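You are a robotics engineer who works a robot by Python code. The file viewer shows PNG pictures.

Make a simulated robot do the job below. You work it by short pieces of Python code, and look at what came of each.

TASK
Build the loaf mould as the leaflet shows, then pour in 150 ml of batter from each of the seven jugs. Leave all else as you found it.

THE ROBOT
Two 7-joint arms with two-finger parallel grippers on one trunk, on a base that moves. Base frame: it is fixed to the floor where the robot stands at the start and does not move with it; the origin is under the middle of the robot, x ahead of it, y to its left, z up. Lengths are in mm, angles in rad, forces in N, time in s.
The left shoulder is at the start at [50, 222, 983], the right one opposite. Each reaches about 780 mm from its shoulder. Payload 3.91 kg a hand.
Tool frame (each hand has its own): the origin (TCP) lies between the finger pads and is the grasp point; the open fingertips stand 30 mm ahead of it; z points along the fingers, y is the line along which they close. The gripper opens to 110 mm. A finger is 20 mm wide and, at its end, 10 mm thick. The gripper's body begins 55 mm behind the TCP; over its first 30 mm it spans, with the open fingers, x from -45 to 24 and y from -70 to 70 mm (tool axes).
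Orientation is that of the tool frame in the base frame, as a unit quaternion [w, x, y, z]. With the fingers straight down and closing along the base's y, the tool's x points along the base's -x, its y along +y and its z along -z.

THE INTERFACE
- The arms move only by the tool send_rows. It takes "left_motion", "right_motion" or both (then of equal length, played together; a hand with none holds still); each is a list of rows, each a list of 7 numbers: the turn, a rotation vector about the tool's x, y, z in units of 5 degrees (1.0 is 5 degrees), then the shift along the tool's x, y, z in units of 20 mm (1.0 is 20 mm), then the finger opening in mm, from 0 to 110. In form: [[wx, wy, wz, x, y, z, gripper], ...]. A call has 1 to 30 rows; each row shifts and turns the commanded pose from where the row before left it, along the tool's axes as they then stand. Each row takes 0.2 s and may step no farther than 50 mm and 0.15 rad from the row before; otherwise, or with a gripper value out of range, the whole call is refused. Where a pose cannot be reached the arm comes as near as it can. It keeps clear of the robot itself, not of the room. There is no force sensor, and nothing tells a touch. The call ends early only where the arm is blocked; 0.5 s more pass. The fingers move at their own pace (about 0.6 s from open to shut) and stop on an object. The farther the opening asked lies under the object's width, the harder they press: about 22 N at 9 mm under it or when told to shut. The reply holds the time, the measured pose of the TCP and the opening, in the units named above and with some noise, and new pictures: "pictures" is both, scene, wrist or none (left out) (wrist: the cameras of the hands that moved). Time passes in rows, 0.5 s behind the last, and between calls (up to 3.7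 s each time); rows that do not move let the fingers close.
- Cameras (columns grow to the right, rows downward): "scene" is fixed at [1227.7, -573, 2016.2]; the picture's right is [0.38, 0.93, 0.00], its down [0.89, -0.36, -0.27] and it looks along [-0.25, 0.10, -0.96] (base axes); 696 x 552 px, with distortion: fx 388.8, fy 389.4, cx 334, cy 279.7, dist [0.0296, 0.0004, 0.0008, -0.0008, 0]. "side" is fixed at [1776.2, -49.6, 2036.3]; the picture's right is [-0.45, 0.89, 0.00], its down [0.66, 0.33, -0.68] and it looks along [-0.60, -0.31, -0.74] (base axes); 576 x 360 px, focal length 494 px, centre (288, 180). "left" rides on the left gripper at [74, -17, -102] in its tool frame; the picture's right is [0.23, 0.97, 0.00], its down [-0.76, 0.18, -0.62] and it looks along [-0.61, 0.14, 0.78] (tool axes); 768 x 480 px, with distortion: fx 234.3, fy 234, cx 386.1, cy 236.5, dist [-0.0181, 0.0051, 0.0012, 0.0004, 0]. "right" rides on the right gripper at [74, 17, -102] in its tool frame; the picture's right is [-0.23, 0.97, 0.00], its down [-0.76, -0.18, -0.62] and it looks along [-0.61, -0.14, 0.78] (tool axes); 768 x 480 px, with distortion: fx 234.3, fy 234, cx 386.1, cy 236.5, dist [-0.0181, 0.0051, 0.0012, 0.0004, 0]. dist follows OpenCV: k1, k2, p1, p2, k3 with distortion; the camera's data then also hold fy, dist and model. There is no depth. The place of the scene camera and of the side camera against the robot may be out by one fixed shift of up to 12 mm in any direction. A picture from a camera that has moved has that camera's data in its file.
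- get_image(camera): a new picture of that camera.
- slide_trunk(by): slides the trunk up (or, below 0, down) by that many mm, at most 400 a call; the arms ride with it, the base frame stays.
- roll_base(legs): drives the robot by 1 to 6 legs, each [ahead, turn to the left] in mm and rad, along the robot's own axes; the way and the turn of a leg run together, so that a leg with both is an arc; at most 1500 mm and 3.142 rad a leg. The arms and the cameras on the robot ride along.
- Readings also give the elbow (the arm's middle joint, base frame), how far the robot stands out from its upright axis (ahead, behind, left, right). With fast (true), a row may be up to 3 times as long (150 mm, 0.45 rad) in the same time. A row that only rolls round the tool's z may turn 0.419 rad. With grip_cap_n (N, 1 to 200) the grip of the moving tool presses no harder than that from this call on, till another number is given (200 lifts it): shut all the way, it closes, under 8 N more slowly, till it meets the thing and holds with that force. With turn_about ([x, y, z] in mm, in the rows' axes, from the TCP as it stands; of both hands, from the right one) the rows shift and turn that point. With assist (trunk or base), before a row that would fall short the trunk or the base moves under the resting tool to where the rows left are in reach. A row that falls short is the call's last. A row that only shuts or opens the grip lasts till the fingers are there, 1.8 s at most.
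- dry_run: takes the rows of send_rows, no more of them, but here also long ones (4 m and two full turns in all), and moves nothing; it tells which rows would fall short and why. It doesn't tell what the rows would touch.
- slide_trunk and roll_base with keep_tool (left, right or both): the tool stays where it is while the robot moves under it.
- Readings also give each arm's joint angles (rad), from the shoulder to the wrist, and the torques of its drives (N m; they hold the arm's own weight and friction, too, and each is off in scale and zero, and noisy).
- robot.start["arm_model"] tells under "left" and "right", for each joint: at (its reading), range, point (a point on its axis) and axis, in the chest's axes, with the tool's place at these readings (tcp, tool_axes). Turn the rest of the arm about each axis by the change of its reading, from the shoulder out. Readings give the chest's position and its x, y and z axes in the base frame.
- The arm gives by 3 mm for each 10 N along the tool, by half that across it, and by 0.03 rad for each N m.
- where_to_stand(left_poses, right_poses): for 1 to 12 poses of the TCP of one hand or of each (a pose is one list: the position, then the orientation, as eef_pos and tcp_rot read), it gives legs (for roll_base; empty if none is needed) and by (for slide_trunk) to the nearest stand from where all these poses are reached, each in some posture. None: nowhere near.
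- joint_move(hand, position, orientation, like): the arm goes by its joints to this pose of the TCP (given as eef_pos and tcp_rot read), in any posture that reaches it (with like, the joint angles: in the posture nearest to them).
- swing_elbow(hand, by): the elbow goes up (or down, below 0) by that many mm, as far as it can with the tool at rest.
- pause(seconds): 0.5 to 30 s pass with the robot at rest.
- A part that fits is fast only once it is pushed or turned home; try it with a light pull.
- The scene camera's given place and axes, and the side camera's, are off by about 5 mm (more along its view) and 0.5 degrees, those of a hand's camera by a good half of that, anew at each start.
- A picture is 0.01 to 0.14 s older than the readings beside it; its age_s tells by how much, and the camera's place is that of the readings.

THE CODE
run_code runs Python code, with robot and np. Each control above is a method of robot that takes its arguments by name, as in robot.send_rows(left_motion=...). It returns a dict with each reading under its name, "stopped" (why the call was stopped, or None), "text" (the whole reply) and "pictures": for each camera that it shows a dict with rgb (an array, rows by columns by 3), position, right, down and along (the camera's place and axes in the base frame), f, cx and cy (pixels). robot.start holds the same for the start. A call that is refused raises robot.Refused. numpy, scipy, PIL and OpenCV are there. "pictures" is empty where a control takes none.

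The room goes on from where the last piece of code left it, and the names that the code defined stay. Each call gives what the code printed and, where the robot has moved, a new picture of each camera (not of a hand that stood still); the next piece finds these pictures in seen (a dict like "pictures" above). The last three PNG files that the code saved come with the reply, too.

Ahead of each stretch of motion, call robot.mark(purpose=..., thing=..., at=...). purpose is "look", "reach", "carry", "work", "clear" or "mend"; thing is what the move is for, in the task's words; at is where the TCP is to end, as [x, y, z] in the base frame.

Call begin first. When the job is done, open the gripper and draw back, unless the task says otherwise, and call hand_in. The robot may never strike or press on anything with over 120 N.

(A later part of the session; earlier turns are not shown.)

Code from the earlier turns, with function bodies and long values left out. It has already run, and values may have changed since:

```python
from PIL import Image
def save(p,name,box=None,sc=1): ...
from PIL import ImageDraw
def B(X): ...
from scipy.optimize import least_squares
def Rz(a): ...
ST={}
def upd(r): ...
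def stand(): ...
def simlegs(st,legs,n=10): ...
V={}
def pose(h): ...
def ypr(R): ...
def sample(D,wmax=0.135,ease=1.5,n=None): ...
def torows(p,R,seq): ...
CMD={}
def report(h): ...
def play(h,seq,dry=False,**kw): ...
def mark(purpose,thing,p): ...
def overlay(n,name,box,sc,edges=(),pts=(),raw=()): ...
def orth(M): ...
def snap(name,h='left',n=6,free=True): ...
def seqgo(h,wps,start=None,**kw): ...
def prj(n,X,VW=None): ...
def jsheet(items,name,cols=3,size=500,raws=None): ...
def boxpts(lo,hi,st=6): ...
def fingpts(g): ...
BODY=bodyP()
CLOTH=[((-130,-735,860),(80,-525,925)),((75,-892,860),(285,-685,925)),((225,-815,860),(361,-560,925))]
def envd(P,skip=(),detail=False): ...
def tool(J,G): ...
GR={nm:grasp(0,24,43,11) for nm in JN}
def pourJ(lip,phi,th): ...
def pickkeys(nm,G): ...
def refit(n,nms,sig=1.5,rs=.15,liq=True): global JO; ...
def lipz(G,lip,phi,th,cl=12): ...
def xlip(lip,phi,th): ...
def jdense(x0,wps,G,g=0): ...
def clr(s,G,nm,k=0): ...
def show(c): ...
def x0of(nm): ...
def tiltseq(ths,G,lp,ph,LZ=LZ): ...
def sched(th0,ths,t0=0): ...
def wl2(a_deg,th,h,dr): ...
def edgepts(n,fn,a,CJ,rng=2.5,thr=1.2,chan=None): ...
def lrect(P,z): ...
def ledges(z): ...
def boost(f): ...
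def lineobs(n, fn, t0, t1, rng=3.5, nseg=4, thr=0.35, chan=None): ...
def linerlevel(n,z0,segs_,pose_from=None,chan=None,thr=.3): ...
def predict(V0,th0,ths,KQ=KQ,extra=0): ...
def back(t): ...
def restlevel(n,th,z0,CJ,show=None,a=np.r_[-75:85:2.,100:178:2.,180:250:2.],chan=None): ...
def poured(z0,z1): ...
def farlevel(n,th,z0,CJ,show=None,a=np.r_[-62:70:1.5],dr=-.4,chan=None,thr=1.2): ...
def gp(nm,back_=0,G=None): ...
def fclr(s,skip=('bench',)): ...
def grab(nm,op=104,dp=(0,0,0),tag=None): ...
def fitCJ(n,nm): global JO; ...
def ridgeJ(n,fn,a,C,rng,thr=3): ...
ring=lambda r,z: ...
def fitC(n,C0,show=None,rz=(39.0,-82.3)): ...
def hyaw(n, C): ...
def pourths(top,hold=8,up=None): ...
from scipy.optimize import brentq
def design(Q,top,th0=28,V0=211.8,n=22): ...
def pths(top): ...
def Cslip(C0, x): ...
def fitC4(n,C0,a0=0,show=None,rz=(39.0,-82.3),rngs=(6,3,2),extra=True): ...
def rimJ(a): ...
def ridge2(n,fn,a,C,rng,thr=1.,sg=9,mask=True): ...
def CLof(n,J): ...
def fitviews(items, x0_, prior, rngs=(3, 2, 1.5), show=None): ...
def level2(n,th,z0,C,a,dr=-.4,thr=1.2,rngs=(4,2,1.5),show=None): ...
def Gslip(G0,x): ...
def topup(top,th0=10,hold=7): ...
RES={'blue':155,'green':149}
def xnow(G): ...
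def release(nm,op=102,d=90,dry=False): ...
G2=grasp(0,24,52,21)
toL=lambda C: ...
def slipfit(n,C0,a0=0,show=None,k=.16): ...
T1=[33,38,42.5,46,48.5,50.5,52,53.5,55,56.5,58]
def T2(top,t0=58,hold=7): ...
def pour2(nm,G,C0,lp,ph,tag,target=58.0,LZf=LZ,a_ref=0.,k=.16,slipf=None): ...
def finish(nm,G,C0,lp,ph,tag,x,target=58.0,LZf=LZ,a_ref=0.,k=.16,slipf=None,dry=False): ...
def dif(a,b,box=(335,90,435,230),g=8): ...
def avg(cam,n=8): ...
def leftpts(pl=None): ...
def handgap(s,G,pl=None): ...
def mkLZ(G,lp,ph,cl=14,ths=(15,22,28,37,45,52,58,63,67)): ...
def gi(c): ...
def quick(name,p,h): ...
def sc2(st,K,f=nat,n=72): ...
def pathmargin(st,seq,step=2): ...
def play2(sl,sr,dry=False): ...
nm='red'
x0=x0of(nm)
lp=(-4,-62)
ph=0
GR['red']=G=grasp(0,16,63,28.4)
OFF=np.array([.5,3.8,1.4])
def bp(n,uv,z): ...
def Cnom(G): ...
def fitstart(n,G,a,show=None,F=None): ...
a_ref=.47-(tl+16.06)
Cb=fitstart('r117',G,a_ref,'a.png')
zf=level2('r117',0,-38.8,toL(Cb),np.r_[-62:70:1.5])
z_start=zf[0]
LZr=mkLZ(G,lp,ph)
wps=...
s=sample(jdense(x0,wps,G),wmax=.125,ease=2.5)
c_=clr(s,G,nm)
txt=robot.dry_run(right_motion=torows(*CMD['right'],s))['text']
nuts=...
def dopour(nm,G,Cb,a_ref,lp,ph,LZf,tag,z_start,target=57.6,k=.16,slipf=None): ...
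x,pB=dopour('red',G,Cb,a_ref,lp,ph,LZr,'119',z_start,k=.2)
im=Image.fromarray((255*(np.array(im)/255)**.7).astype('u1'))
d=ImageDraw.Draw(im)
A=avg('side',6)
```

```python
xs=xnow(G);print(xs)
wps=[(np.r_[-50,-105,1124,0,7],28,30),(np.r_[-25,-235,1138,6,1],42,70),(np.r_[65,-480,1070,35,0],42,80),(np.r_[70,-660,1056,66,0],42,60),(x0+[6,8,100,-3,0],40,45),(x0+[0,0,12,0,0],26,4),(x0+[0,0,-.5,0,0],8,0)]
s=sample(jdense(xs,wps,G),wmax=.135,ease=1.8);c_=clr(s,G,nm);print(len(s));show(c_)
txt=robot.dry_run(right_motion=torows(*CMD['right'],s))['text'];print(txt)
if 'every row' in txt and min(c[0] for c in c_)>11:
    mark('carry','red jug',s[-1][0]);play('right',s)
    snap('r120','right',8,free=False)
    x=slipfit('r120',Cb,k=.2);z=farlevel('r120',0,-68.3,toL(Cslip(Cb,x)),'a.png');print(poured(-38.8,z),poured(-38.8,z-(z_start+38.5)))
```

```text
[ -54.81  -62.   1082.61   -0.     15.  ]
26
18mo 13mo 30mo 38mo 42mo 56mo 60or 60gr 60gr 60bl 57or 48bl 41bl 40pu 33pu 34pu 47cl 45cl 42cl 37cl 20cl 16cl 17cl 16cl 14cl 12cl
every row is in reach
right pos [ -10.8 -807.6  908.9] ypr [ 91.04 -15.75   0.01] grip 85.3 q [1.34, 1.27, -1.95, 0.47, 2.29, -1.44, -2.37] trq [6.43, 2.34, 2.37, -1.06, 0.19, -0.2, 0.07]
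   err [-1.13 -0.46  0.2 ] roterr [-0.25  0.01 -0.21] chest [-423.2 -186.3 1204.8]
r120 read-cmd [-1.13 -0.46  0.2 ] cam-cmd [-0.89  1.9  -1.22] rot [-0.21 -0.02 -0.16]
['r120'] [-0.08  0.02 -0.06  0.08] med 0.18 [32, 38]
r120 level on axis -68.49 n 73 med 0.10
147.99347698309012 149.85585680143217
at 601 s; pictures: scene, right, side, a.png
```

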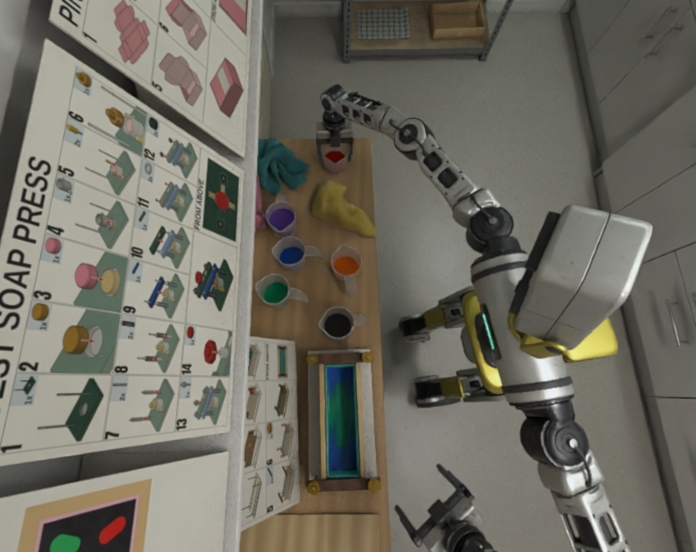

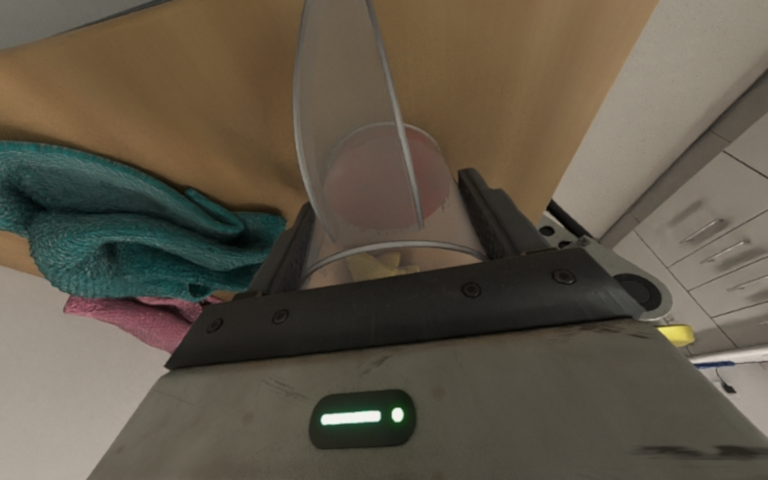

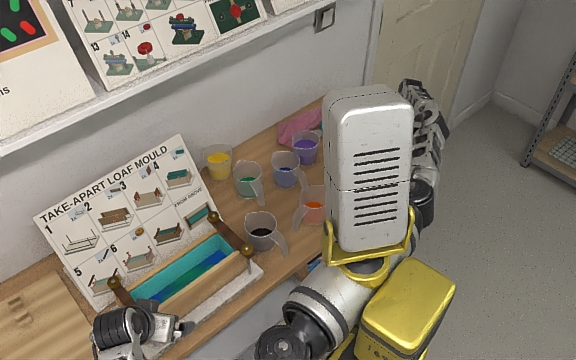

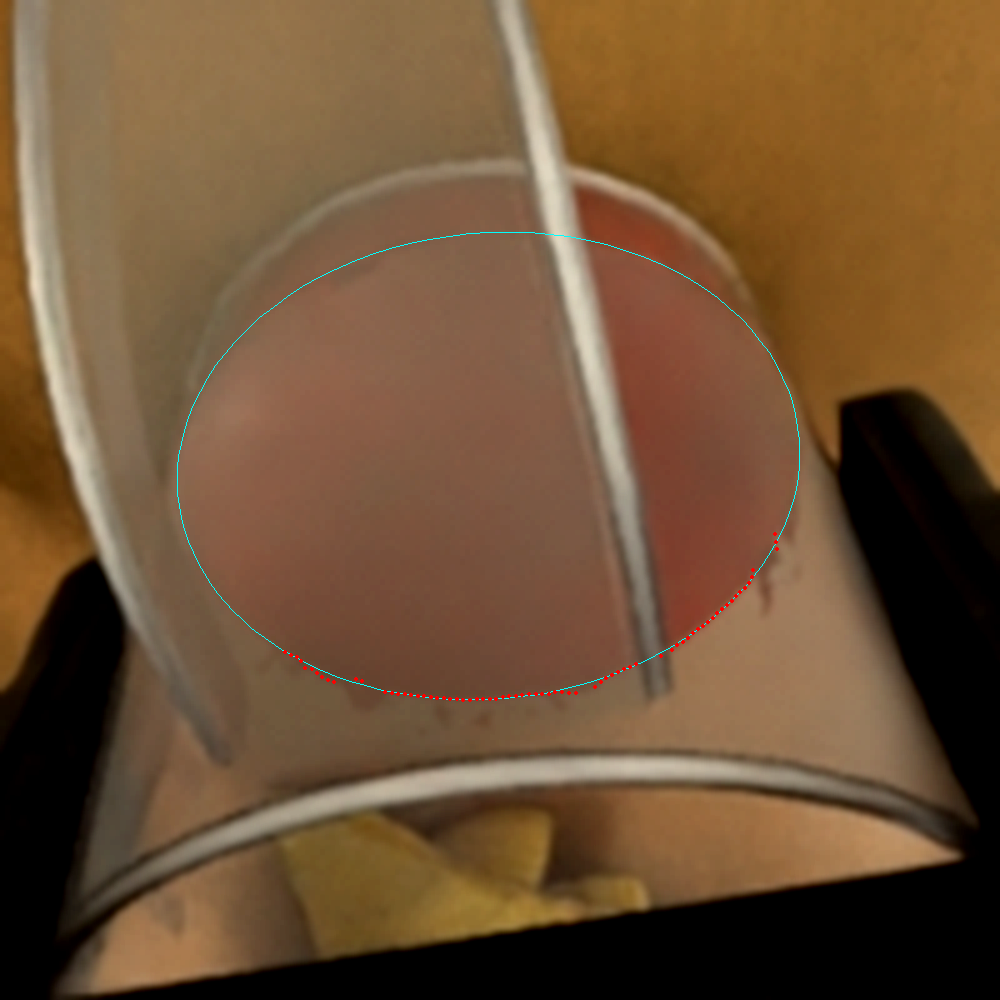

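```python
RES['red']=149
st0=stand();print(st0)
Gy=GR['yellow']
for hd in(20,24,28):
    st=np.r_[st0[:2],hd,1203.]
    print(hd,'purple',sc2(st,pickkeys('purple',G2)+[gp('purple',88)]),'yellow',sc2(st,pickkeys('yellow',Gy)+[gp('yellow',88)]))
    for ph_,ly in((90,-15),(30,10),(0,10),(0,70)):
        zs=[lipz(G2,(-3,ly),ph_,t,14) for t in(15,28,48,67)];print('    P',ph_,ly,zs,sc2(st,[tool(pourJ((-3,ly,z),ph_,t),G2) for t,z in zip((15,28,48,67),zs)]))
    for ph_,ly in((-90,-30),(-90,30),(-45,30),(-45,70)):
        zs=[lipz(Gy,(0,ly),ph_,t,14) for t in(15,28,48,67)];print('    Y',ph_,ly,zs,sc2(st,[tool(pourJ((0,ly,z),ph_,t),Gy) for t,z in zip((15,28,48,67),zs)]))
for n_ in('r116','r117','r120'): pass
print('pink corner',[bp('r115',(446,185),z) for z in(865,885,905)],[bp('r116',(146,230),z) for z in(865,890)])
```

```text
[-424.85 -187.2     7.96 1204.8 ]
20 purple [0.66, 0.48, 0.48] yellow [-1, 0.43, 0.64]
    P 90 -15 [np.float64(1064.0), np.float64(1052.0), np.float64(1028.0), np.float64(1001.0)] [0.72, 0.62, 0.4, 0.11]
    P 30 10 [np.float64(1069.0), np.float64(1059.0), np.float64(1036.0), np.float64(1007.0)] [0.59, 0.54, 0.4, 0.1]
    P 0 10 [np.float64(1069.0), np.float64(1059.0), np.float64(1027.0), np.float64(1001.0)] [0.43, 0.46, 0.46, 0.34]
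    P 0 70 [np.float64(1069.0), np.float64(1059.0), np.float64(1027.0), np.float64(1001.0)] [0.23, 0.25, 0.22, 0.03]
    Y -90 -30 [np.float64(1064.0), np.float64(1051.0), np.float64(1030.0), np.float64(1010.0)] [0.47, 0.5, 0.61, 0.61]
    Y -90 30 [np.float64(1064.0), np.float64(1051.0), np.float64(1030.0), np.float64(1010.0)] [0.24, 0.39, 0.52, 0.6]
    Y -45 30 [np.float64(1068.0), np.float64(1059.0), np.float64(1038.0), np.float64(1012.0)] [0.37, 0.47, 0.6, 0.69]
    Y -45 70 [np.float64(1085.0), np.float64(1071.0), np.float64(1055.0), np.float64(1041.0)] [0.21, 0.31, 0.46, 0.56]
24 purple [0.68, 0.35, 0.48] yellow [0.49, 0.63, 0.66]
    P 90 -15 [np.float64(1064.0), np.float64(1052.0), np.float64(1028.0), np.float64(1001.0)] [0.67, 0.6, 0.4, 0.18]
    P 30 10 [np.float64(1069.0), np.float64(1059.0), np.float64(1036.0), np.float64(1007.0)] [0.67, 0.62, 0.47, 0.15]
    P 0 10 [np.float64(1069.0), np.float64(1059.0), np.float64(1027.0), np.float64(1001.0)] [0.51, 0.54, 0.56, 0.39]
    P 0 70 [np.float64(1069.0), np.float64(1059.0), np.float64(1027.0), np.float64(1001.0)] [0.33, 0.35, 0.34, 0.24]
    Y -90 -30 [np.float64(1064.0), np.float64(1051.0), np.float64(1030.0), np.float64(1010.0)] [0.5, 0.46, 0.56, 0.55]
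    Y -90 30 [np.float64(1064.0), np.float64(1051.0), np.float64(1030.0), np.float64(1010.0)] [0.35, 0.48, 0.55, 0.6]
    Y -45 30 [np.float64(1068.0), np.float64(1059.0), np.float64(1038.0), np.float64(1012.0)] [0.47, 0.57, 0.71, 0.78]
    Y -45 70 [np.float64(1085.0), np.float64(1071.0), np.float64(1055.0), np.float64(1041.0)] [0.32, 0.42, 0.57, 0.66]
28 purple [0.64, -1, 0.31] yellow [0.68, 0.62, 0.65]
    P 90 -15 [np.float64(1064.0), np.float64(1052.0), np.float64(1028.0), np.float64(1001.0)] [0.6, 0.58, 0.39, 0.18]
    P 30 10 [np.float64(1069.0), np.float64(1059.0), np.float64(1036.0), np.float64(1007.0)] [0.62, 0.65, 0.48, 0.21]
    P 0 10 [np.float64(1069.0), np.float64(1059.0), np.float64(1027.0), np.float64(1001.0)] [0.58, 0.61, 0.58, 0.42]
    P 0 70 [np.float64(1069.0), np.float64(1059.0), np.float64(1027.0), np.float64(1001.0)] [0.41, 0.45, 0.45, 0.35]
    Y -90 -30 [np.float64(1064.0), np.float64(1051.0), np.float64(1030.0), np.float64(1010.0)] [0.46, 0.43, 0.55, 0.48]
    Y -90 30 [np.float64(1064.0), np.float64(1051.0), np.float64(1030.0), np.float64(1010.0)] [0.46, 0.47, 0.57, 0.54]
    Y -45 30 [np.float64(1068.0), np.float64(1059.0), np.float64(1038.0), np.float64(1012.0)] [0.56, 0.67, 0.81, 0.87]
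    Y -45 70 [np.float64(1085.0), np.float64(1071.0), np.float64(1055.0), np.float64(1041.0)] [0.42, 0.53, 0.67, 0.77]
pink corner [array([ 278., -550.]), array([ 258., -544.]), array([ 237., -538.])] [array([ 320., -746.]), array([ 278., -768.])]
at 601 s; pictures: none, as the robot has not moved
```

```python
p0,R0=CMD['right']
s=[(p0,R0,104)]*2+seqgo('right',[(p0-75*R0[:,2],R0,104,30,15),(p0-100*R0[:,2]+[0,12,0],R0,104,30,0)],start=(p0,R0,104),ease=1.2);show(fclr(s));play('right',s,dry=True)
mark('clear','red jug',s[-1][0]);play('right',s)
st=stand();legs=[[0,float(np.radians(24.5-st[2]))]];P_=simlegs(st,legs,10)
pts=np.vstack([leftpts(),CMD['right'][0]+OFF+np.vstack([BODY,fingpts(104)])@CMD['right'][1].T]+[B(ST[h+'_elbow'])+boxpts((-60,-60,-60),(60,60,60),30) for h in('left','right')])
loc=(pts-[st[0],st[1],0])@Rz(st[2]);c_=[envd(loc@Rz(np.degrees(h_)).T+[x_,y_,0]) for x_,y_,h_ in P_];show(c_)
if min(c[0] for c in c_)>18:
    mark('reach','purple jug',gp('purple')[0]);r=upd(robot.roll_base(legs=legs));print(r['stopped']);CMD.clear();print(stand());report('right')
    CMD['right']=pose('right');CMD['left']=pose('left');snap('r121','right',8,free=False)
    m_=V['r121']['three'];CMD['right']=((m_[0][0]+m_[1][0])/2,orth(m_[0][1]+m_[1][1]))
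    refit('r121',['purple'],sig=2.5);jsheet([('r121','purple')],'a.png',1,700);overlay('r121','b.png',(150,50,550,300),3.5)
```

```text
7re 7re 7re 7re 7re 22re 31re
7 rows every row is in reach
right pos [  -9.7 -824.  1004.1] ypr [ 91.06 -15.77  -0.1 ] grip 104.3 q [1.66, 1.3, -1.91, 0.43, 2.01, -1.68, -2.33] trq [7.05, -2.41, 2.76, -0.94, 0.25, -0.3, 0.0]
   err [-0.62 -1.35 -0.73] roterr [-0.23 -0.11 -0.23] chest [-423.4 -186.3 1204.8]
31re 28re 28re 28re 28re 28re 33re 47re 46pu 40pu 42pu
None
[-422.6  -185.51   24.52 1204.8 ]
right pos [ 153.4 -679.1 1002.3] ypr [107.58 -15.76  -0.06] grip 104.3 q [1.66, 1.3, -1.91, 0.44, 2.01, -1.67, -2.33] trq [6.96, -1.99, 2.8, -0.75, 0.26, -0.2, 0.0]
r121 read-cmd [0. 0. 0.] cam-cmd [0.08 0.28 2.93] rot [ 0.04  0.06 -0.04]
r121 tcp-cmd [-0.71  3.09  1.38] [0.06 0.02 0.01]
at 604 s; pictures: scene, right, left, side, a.png, b.png
```

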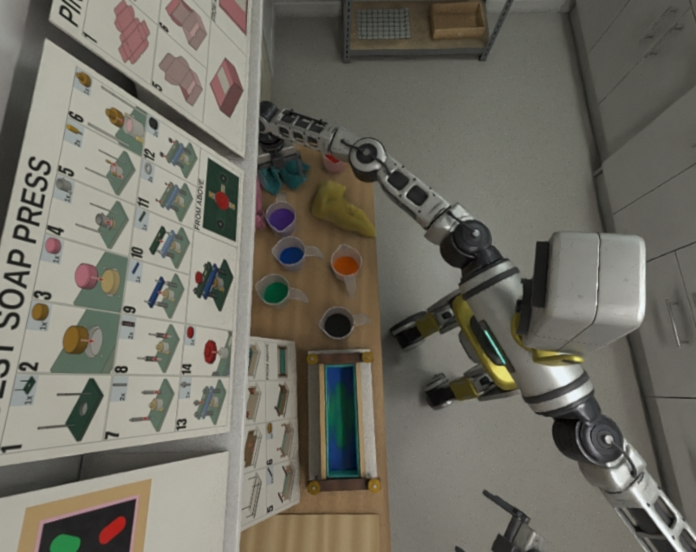

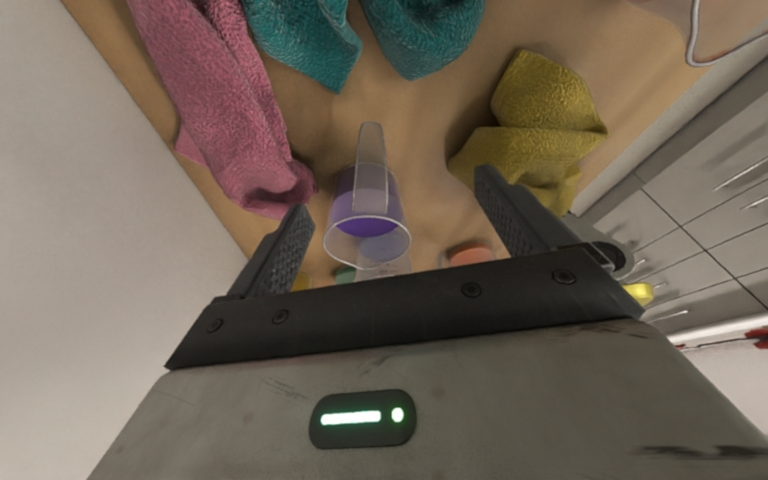

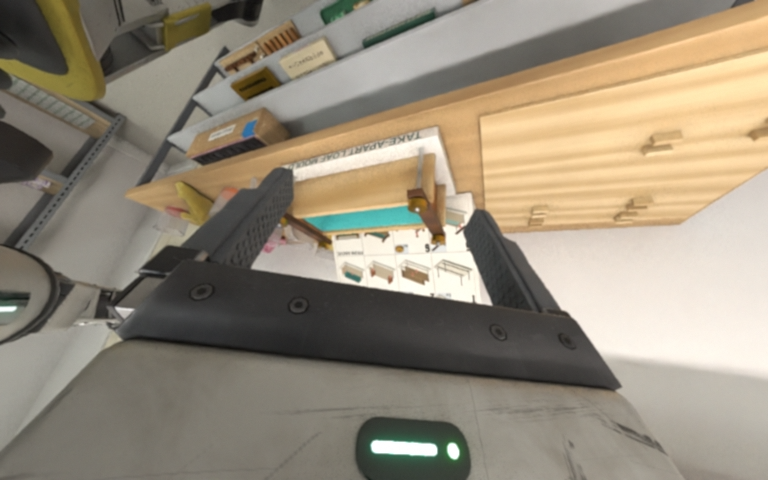

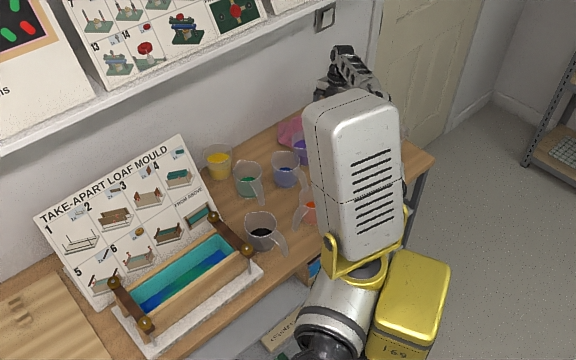

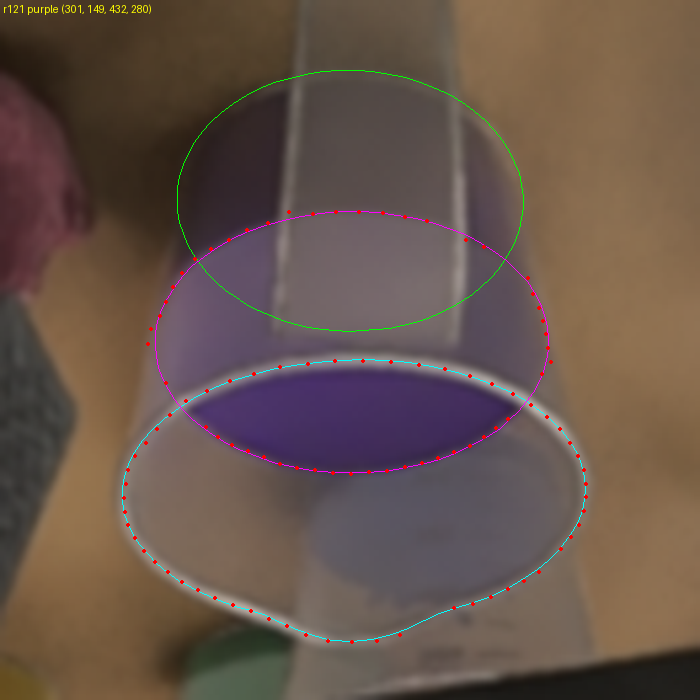

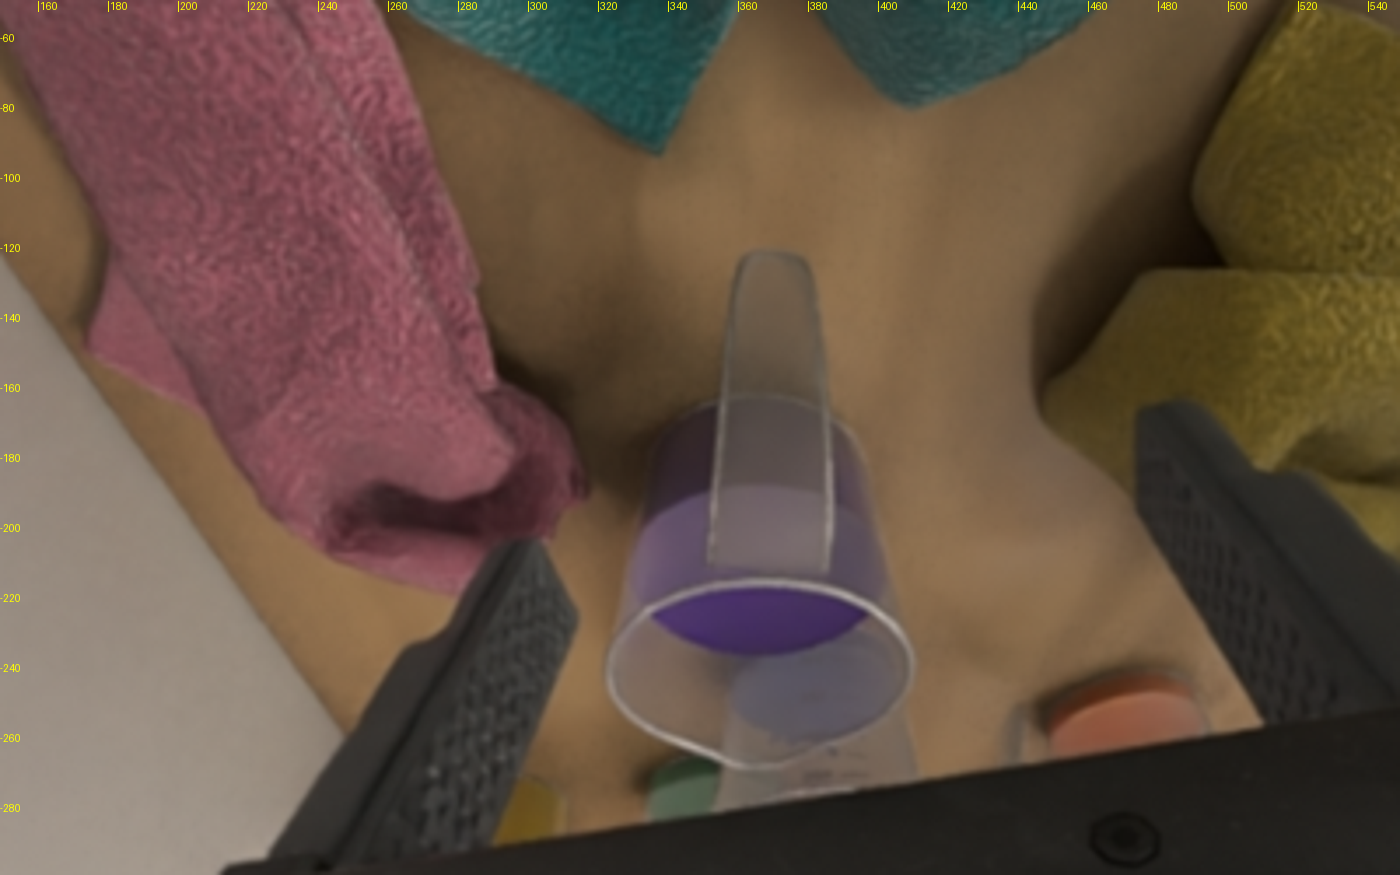

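```python
OFF=np.array([-.3,3.3,1.5]);nm='purple';G=GR[nm];x0=x0of(nm);pg,Rg=gp(nm)
s=seqgo('right',[(pg-88*Rg[:,2],Rg,100,30,0)],ease=1.3);show(fclr(s));mark('reach','purple jug',pg);play('right',s)
snap('r122','right',8,free=False);t_,Rt_=refit('r122',['purple'],sig=2.5)
overlay('r122','b.png',(150,50,550,300),3.5)
```

```text
41pu 34pu 27pu 24pu
right pos [ 160.8 -621.8  993.9] ypr [ 90.04 -24.11   0.24] grip 100.2 q [1.64, 1.43, -1.84, 0.77, 2.13, -1.55, -1.85] trq [6.27, -1.41, 4.34, -0.17, 0.42, -0.15, -0.03]
   err [ 0.13 -0.61  1.52] roterr [0.11 0.22 0.1 ] chest [-423.3 -186.3 1204.8]
r122 read-cmd [ 0.13 -0.61  1.52] cam-cmd [-0.89 -0.56  0.68] rot [0.12 0.2  0.07]
r122 tcp-cmd [-0.56  2.55  2.73] [0.25 0.24 0.07]
at 605 s; pictures: scene, right, side, b.png
```

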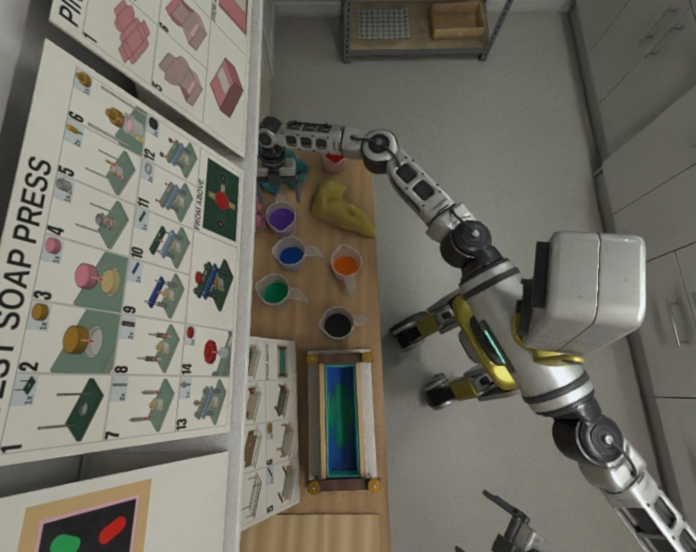

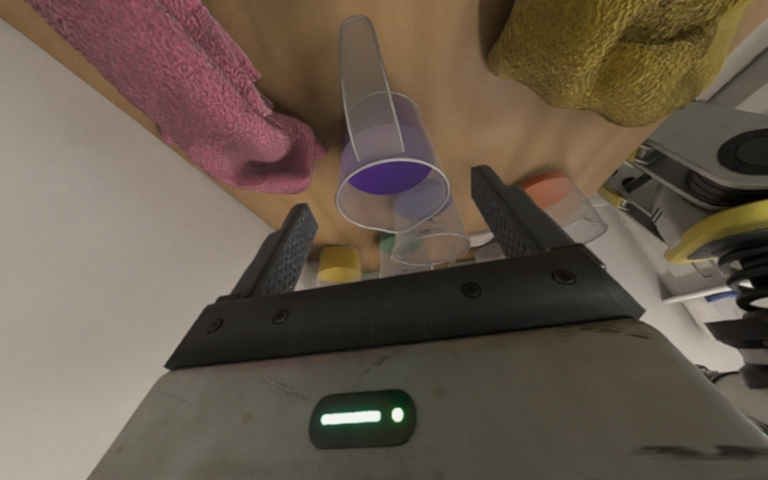

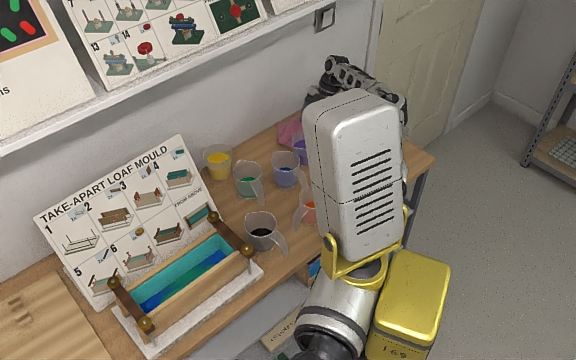

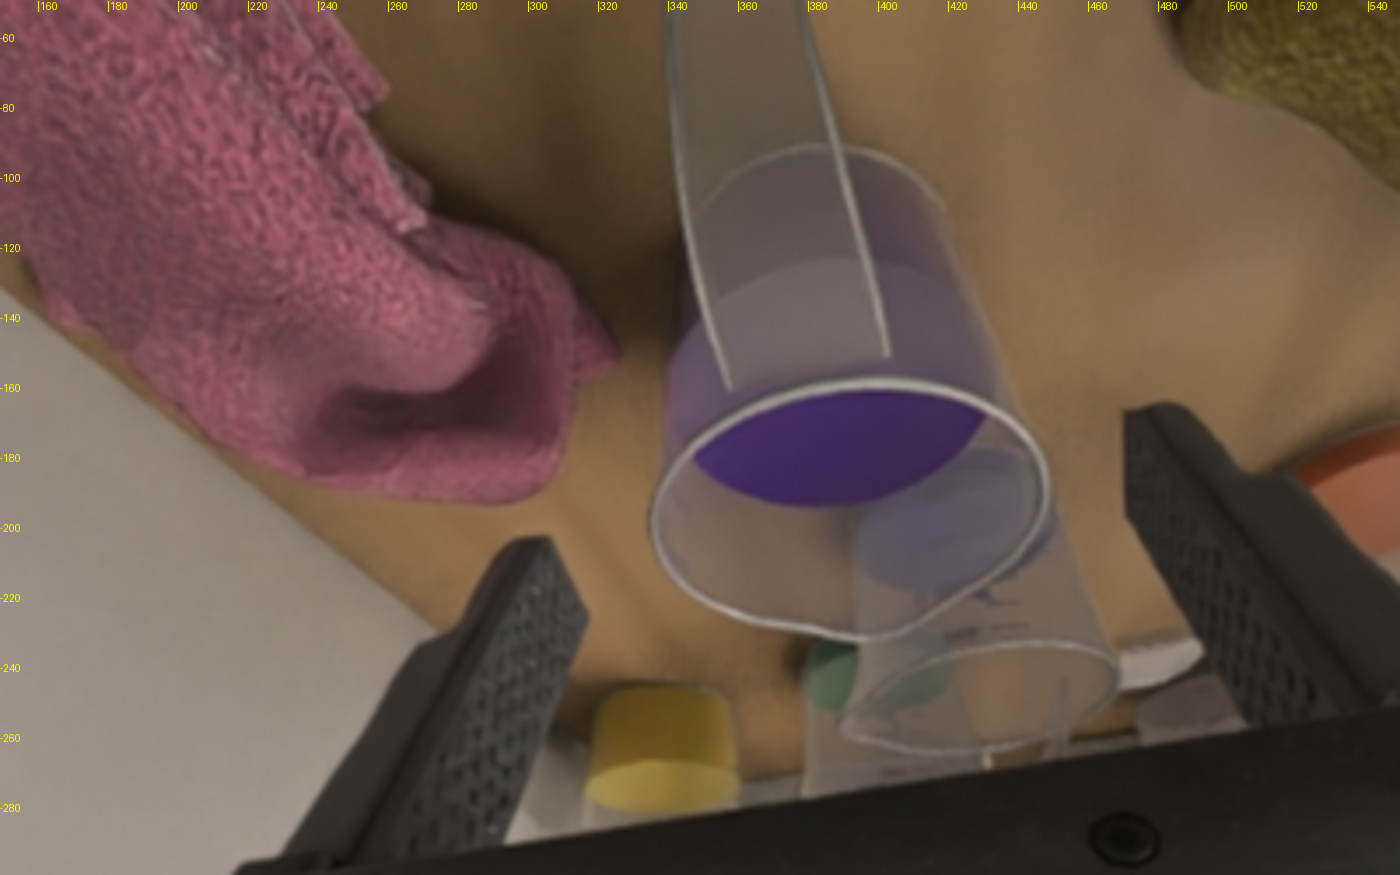

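```python
def tri2(obs,x0_):
    r=least_squares(lambda q:np.concatenate([prj(n,q[None])[0]-uv for n,uv in obs]),np.array(x0_,float));return r.x.round(1),np.abs(r.fun).max().round(1)
for a,b in(((317,189),(326,150)),((295,179),(289,138)),((289,160),(270,113)),((311,170),(308,127))):
    print(tri2([('r121',a),('r122',b)],(220,-570,880)))
print([bp('r122',(313,150),z) for z in(870,885,900,915)],[bp('r122',(308,183),z) for z in(870,885,900,915)])
pg,Rg=gp(nm);F_=pg+OFF+fingpts(98)@Rg.T;F_=F_[F_[:,0]>180];print(F_[F_[:,2]<900].min(0),F_[F_[:,2]<900].max(0),F_.max(0))
```

```text
(array([ 221.6, -567.3,  860.9]), np.float64(0.8))
(array([ 231.7, -613.1,  894.8]), np.float64(0.4))
(array([ 231.3, -637.1,  897.3]), np.float64(0.5))
(array([ 222.3, -602.3,  869.3]), np.float64(1.2))
[array([ 230., -578.]), array([ 224., -589.]), array([ 217., -601.]), array([ 210., -613.])] [array([ 258., -536.]), array([ 249., -551.]), array([ 240., -566.]), array([ 231., -581.])]
[ 209.36 -585.46  882.01] [ 219.38 -560.67  899.88] [ 224.41 -560.67  970.44]
at 605 s; pictures: none, as the robot has not moved
```

```python
OFF=np.array([-.5,2.8,2.2]);CLOTH[2]=((229,-815,860),(361,-550,925))
grab('purple',99)
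snap('r123','right',8,free=False)
tl=np.mean([ypr(q[1])[1] for q in V['r123']['three'][:2]]);a_ref=.47-(tl+24.06);print(a_ref)
Cb=fitstart('r123',G,a_ref,'a.png')
zf=level2('r123',0,-38.8,toL(Cb),np.r_[-62:70:1.5]);print(zf,level2('r123',0,-38.8,toL(Cb),np.r_[125:175:1.5],thr=.6));z_start=zf[0]
lp=(-4,10);ph=0;LZp=mkLZ(G,lp,ph)
wps=[(x0+[-3,0,112,0,0],22,40),(np.r_[90,-420,1075,60,0],40,80),(np.r_[-15,-190,1135,15,3],42,70),(np.r_[-52,-40,1108,0,15],38,30),(xlip(np.r_[lp,LZp(28)],ph,28),26,0)]
s=sample(jdense(x0,wps,G),wmax=.125,ease=2.5);c_=clr(s,G,nm);print(len(s));show(c_);print(pathmargin(stand(),s))
sp=tiltseq(T1+T2(66.8),G,lp,ph,LZp);print(pathmargin(stand(),sp,4),min(handgap(sp+s,G)))
print(robot.dry_run(right_motion=torows(*CMD['right'],s[1::2]+[s[-1]]+sp[1:18:2]))['text'])
```

```text
18pu 6pu 6pu 5cl 5cl 5cl
right pos [ 161.1 -585.   910.9] ypr [ 90.16 -24.22   0.24] grip 85.0 q [1.39, 1.38, -1.87, 0.86, 2.31, -1.29, -1.87] trq [7.43, 2.16, 4.29, -0.79, 0.26, -0.14, 0.07]
   err [ 0.21 -0.1  -0.38] roterr [0.22 0.22 0.21] chest [-423.3 -186.3 1204.8]
r123 read-cmd [ 0.21 -0.1  -0.38] cam-cmd [ 1.14 -0.02 -0.29] rot [0.21 0.17 0.17]
0.6176500562040748
['r123'] [-0.05 -0.04 -0.01] med 0.21 [24, 35]
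(np.float64(-38.57), 79) (np.float64(-39.17), 30)
[np.float64(1069.0), np.float64(1064.0), np.float64(1059.0), np.float64(1047.0), np.float64(1031.0), np.float64(1020.0), np.float64(1009.0), np.float64(1005.0), np.float64(1001.0)]
24
11cl 12cl 16cl 24cl 33bl 31bl 33bl 37bl 42bl 47bl 55bl 60re 60bl 60or 60or 46mo 38mo 36mo 29mo 31mo 35mo 23mo 16mo 14mo
[0.68, 0.56, 0.4, -1, -1, -1, 0.17, 0.1, 0.21, 0.43, 0.64, 0.57, 0.56]
[0.57, 0.57, 0.51, 0.45, 0.4, 0.4, 0.57, 0.53, 0.52] 139
every row is in reach
at 608 s; pictures: scene, right, side, a.png
```

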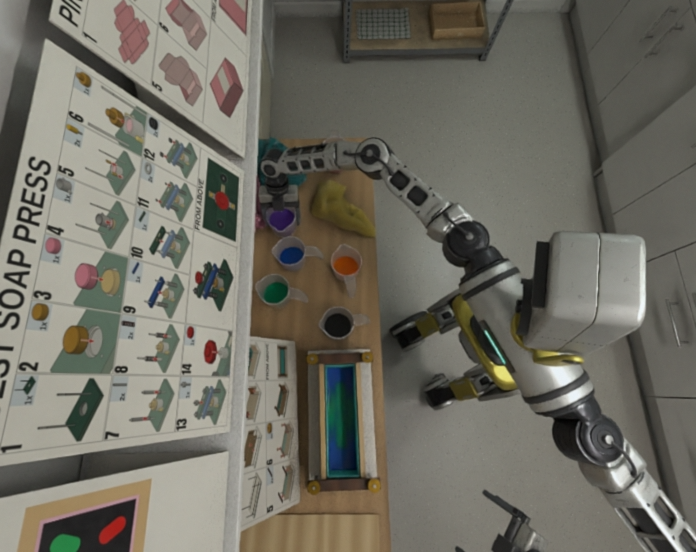

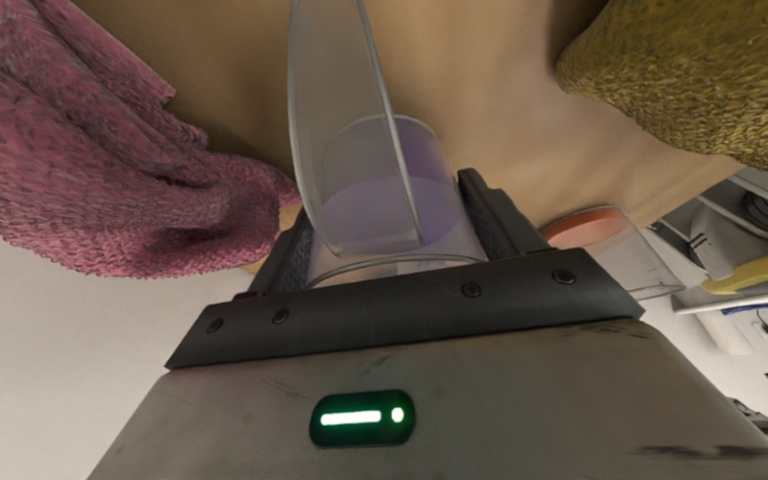

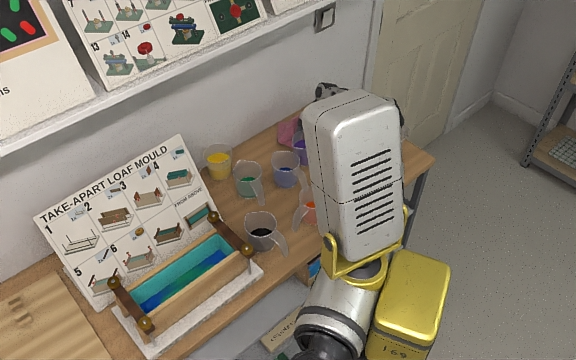

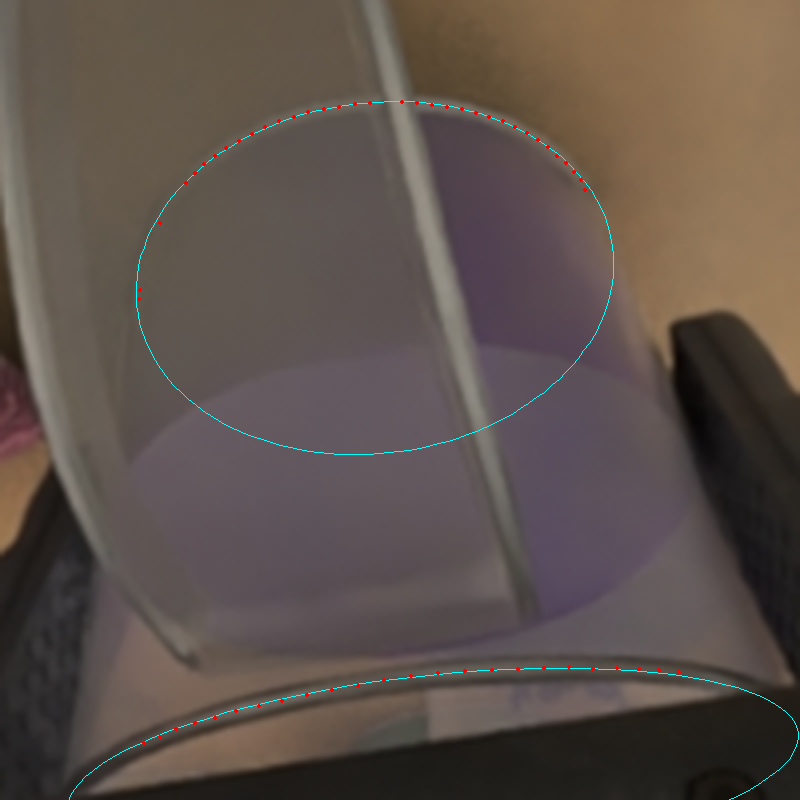

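```python
wps=[(x0+[-2,0,108,0,0],22,40),(np.r_[160,-420,1060,80,0],40,80),(np.r_[85,-235,1125,45,2],42,70),(np.r_[-30,-50,1116,8,14],38,40),(xlip(np.r_[lp,LZp(28)],ph,28),26,0)]
s=sample(jdense(x0,wps,G),wmax=.125,ease=2.5);c_=clr(s,G,nm);print(len(s));show(c_);pm=pathmargin(stand(),s);print(pm)
txt=robot.dry_run(right_motion=torows(*CMD['right'],s))['text'];print(txt)
if 'every row' in txt and min(c[0] for c in c_)>10 and min(pm[5:])>.15:
    mark('carry','purple jug',s[-1][0]);play('right',s)
    snap('r124','right',6,free=False);x=slipfit('r124',Cb)
    overlay('r124','b.png',(0,0,768,300),2,pts=[np.array(q) for q in nuts])
```

```text
25
11cl 11cl 16cl 23cl 33bl 27bl 26bl 28bl 32bl 39gr 49gr 60bl 60bl 60or 43mo 29mo 26mo 24mo 35mo 36mo 42mo 35mo 23mo 16mo 14mo
[0.68, 0.56, 0.4, 0.42, 0.56, 0.6, 0.52, 0.4, 0.39, 0.48, 0.65, 0.59, 0.56, 0.56]
every row is in reach
right pos [ -73.3    6.8 1055.8] ypr [0.17 3.81 0.14] grip 85.0 q [1.76, 0.17, -1.66, 1.58, 1.82, -1.49, 1.82] trq [14.9, 0.17, 6.94, -0.36, 0.05, -0.01, 0.05]
   err [-0.42 -0.35 -0.73] roterr [ 0.14 -0.19  0.16] chest [-423.6 -187.4 1205.8]
r124 read-cmd [-0.42 -0.35 -0.73] cam-cmd [ 0.19 -0.13 -1.1 ] rot [ 0.1  -0.24  0.17]
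['r124'] [0.05 0.27 0.04 0.55] med 0.15 [18, 34]
at 613 s; pictures: scene, right, side, b.png
```

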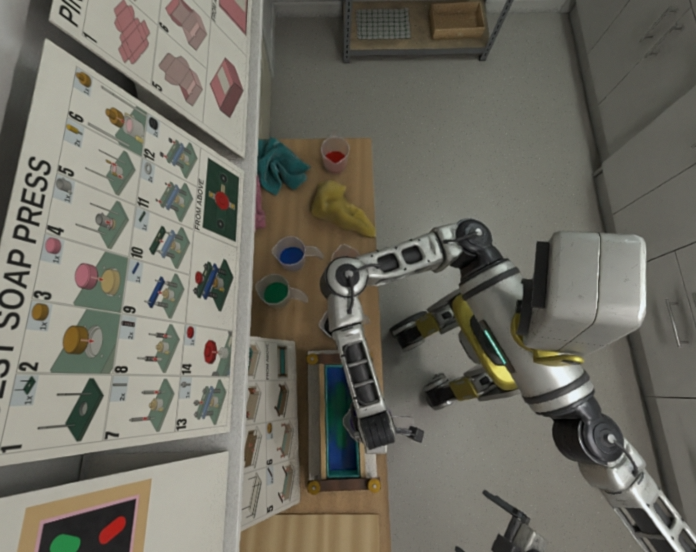

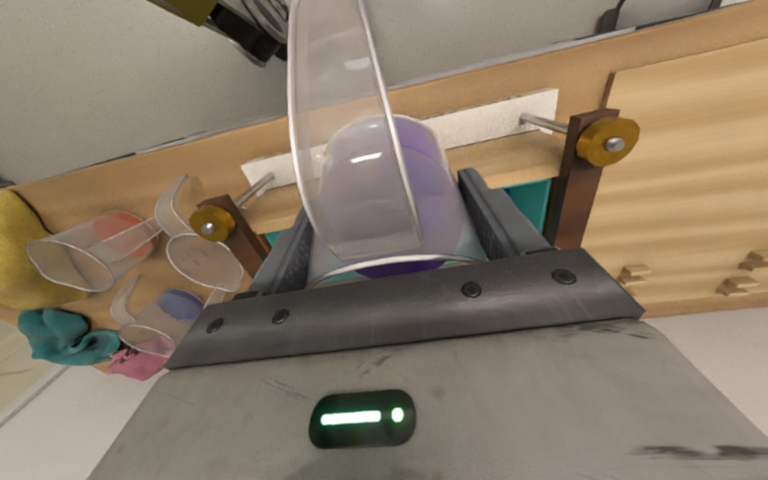

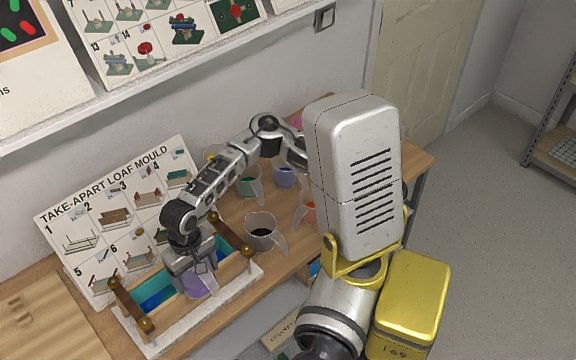

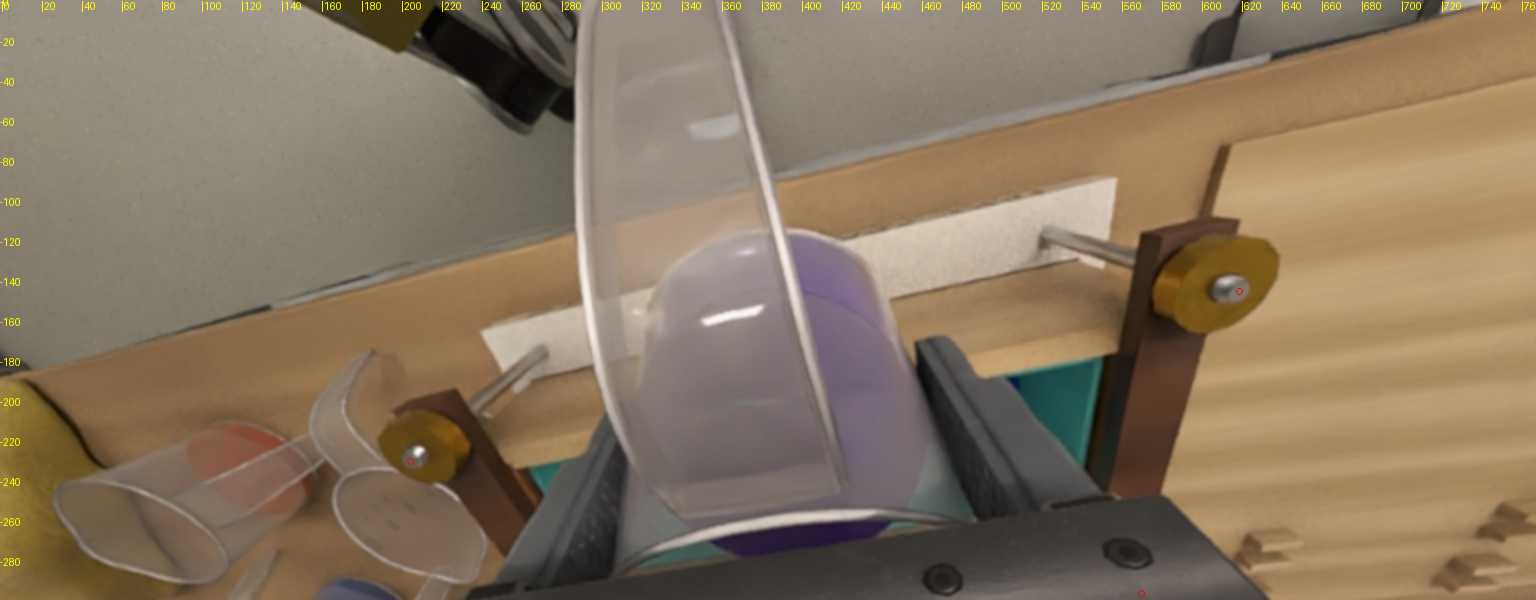

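```python
x,pB=dopour('purple',G,Cb,.45,lp,ph,LZp,'125',z_start)
save(pB,'b.png',(280,140,480,290),6)
```

```text
right pos [ -63.6    6.9 1041.8] ypr [ 0.07 33.69 -0.22] grip 84.9 q [1.56, 0.18, -1.58, 1.24, 2.15, -1.61, 1.49] trq [15.95, -0.23, 6.23, 0.93, 0.6, -0.02, 0.05]
   err [ 0.1  -0.26  0.54] roterr [-0.19 -0.31  0.19] chest [-424.4 -187.6 1208.5]
['r125a'] [ 0.   -0.05  0.19  0.07] med 0.19 [24, 33]
V1 105.09077510610554 top 66.44579230209332
right pos [ -71.6    7.3 1052.1] ypr [ 0.04 -9.07 -0.02] grip 84.9 q [1.85, 0.12, -1.76, 1.68, 1.69, -1.45, 1.96] trq [14.04, 1.21, 6.33, -0.61, -0.08, -0.19, 0.02]
   err [-0.5   0.09  1.17] roterr [-0.01 -0.07  0.04] chest [-423.3 -187.6 1206.5]
gap 2.099999999999977
r125 read-cmd [-0.5   0.09  1.17] cam-cmd [-0.36  0.63  0.04] rot [-0.05 -0.09  0.05]
['r125'] [ 0.02 -0.23  0.09  0.01] med 0.33 [24, 34]
r125 level on axis -68.76 n 69 med 0.45
poured 148.93096170805893
at 622 s; pictures: scene, right, side, a.png, b.png
```

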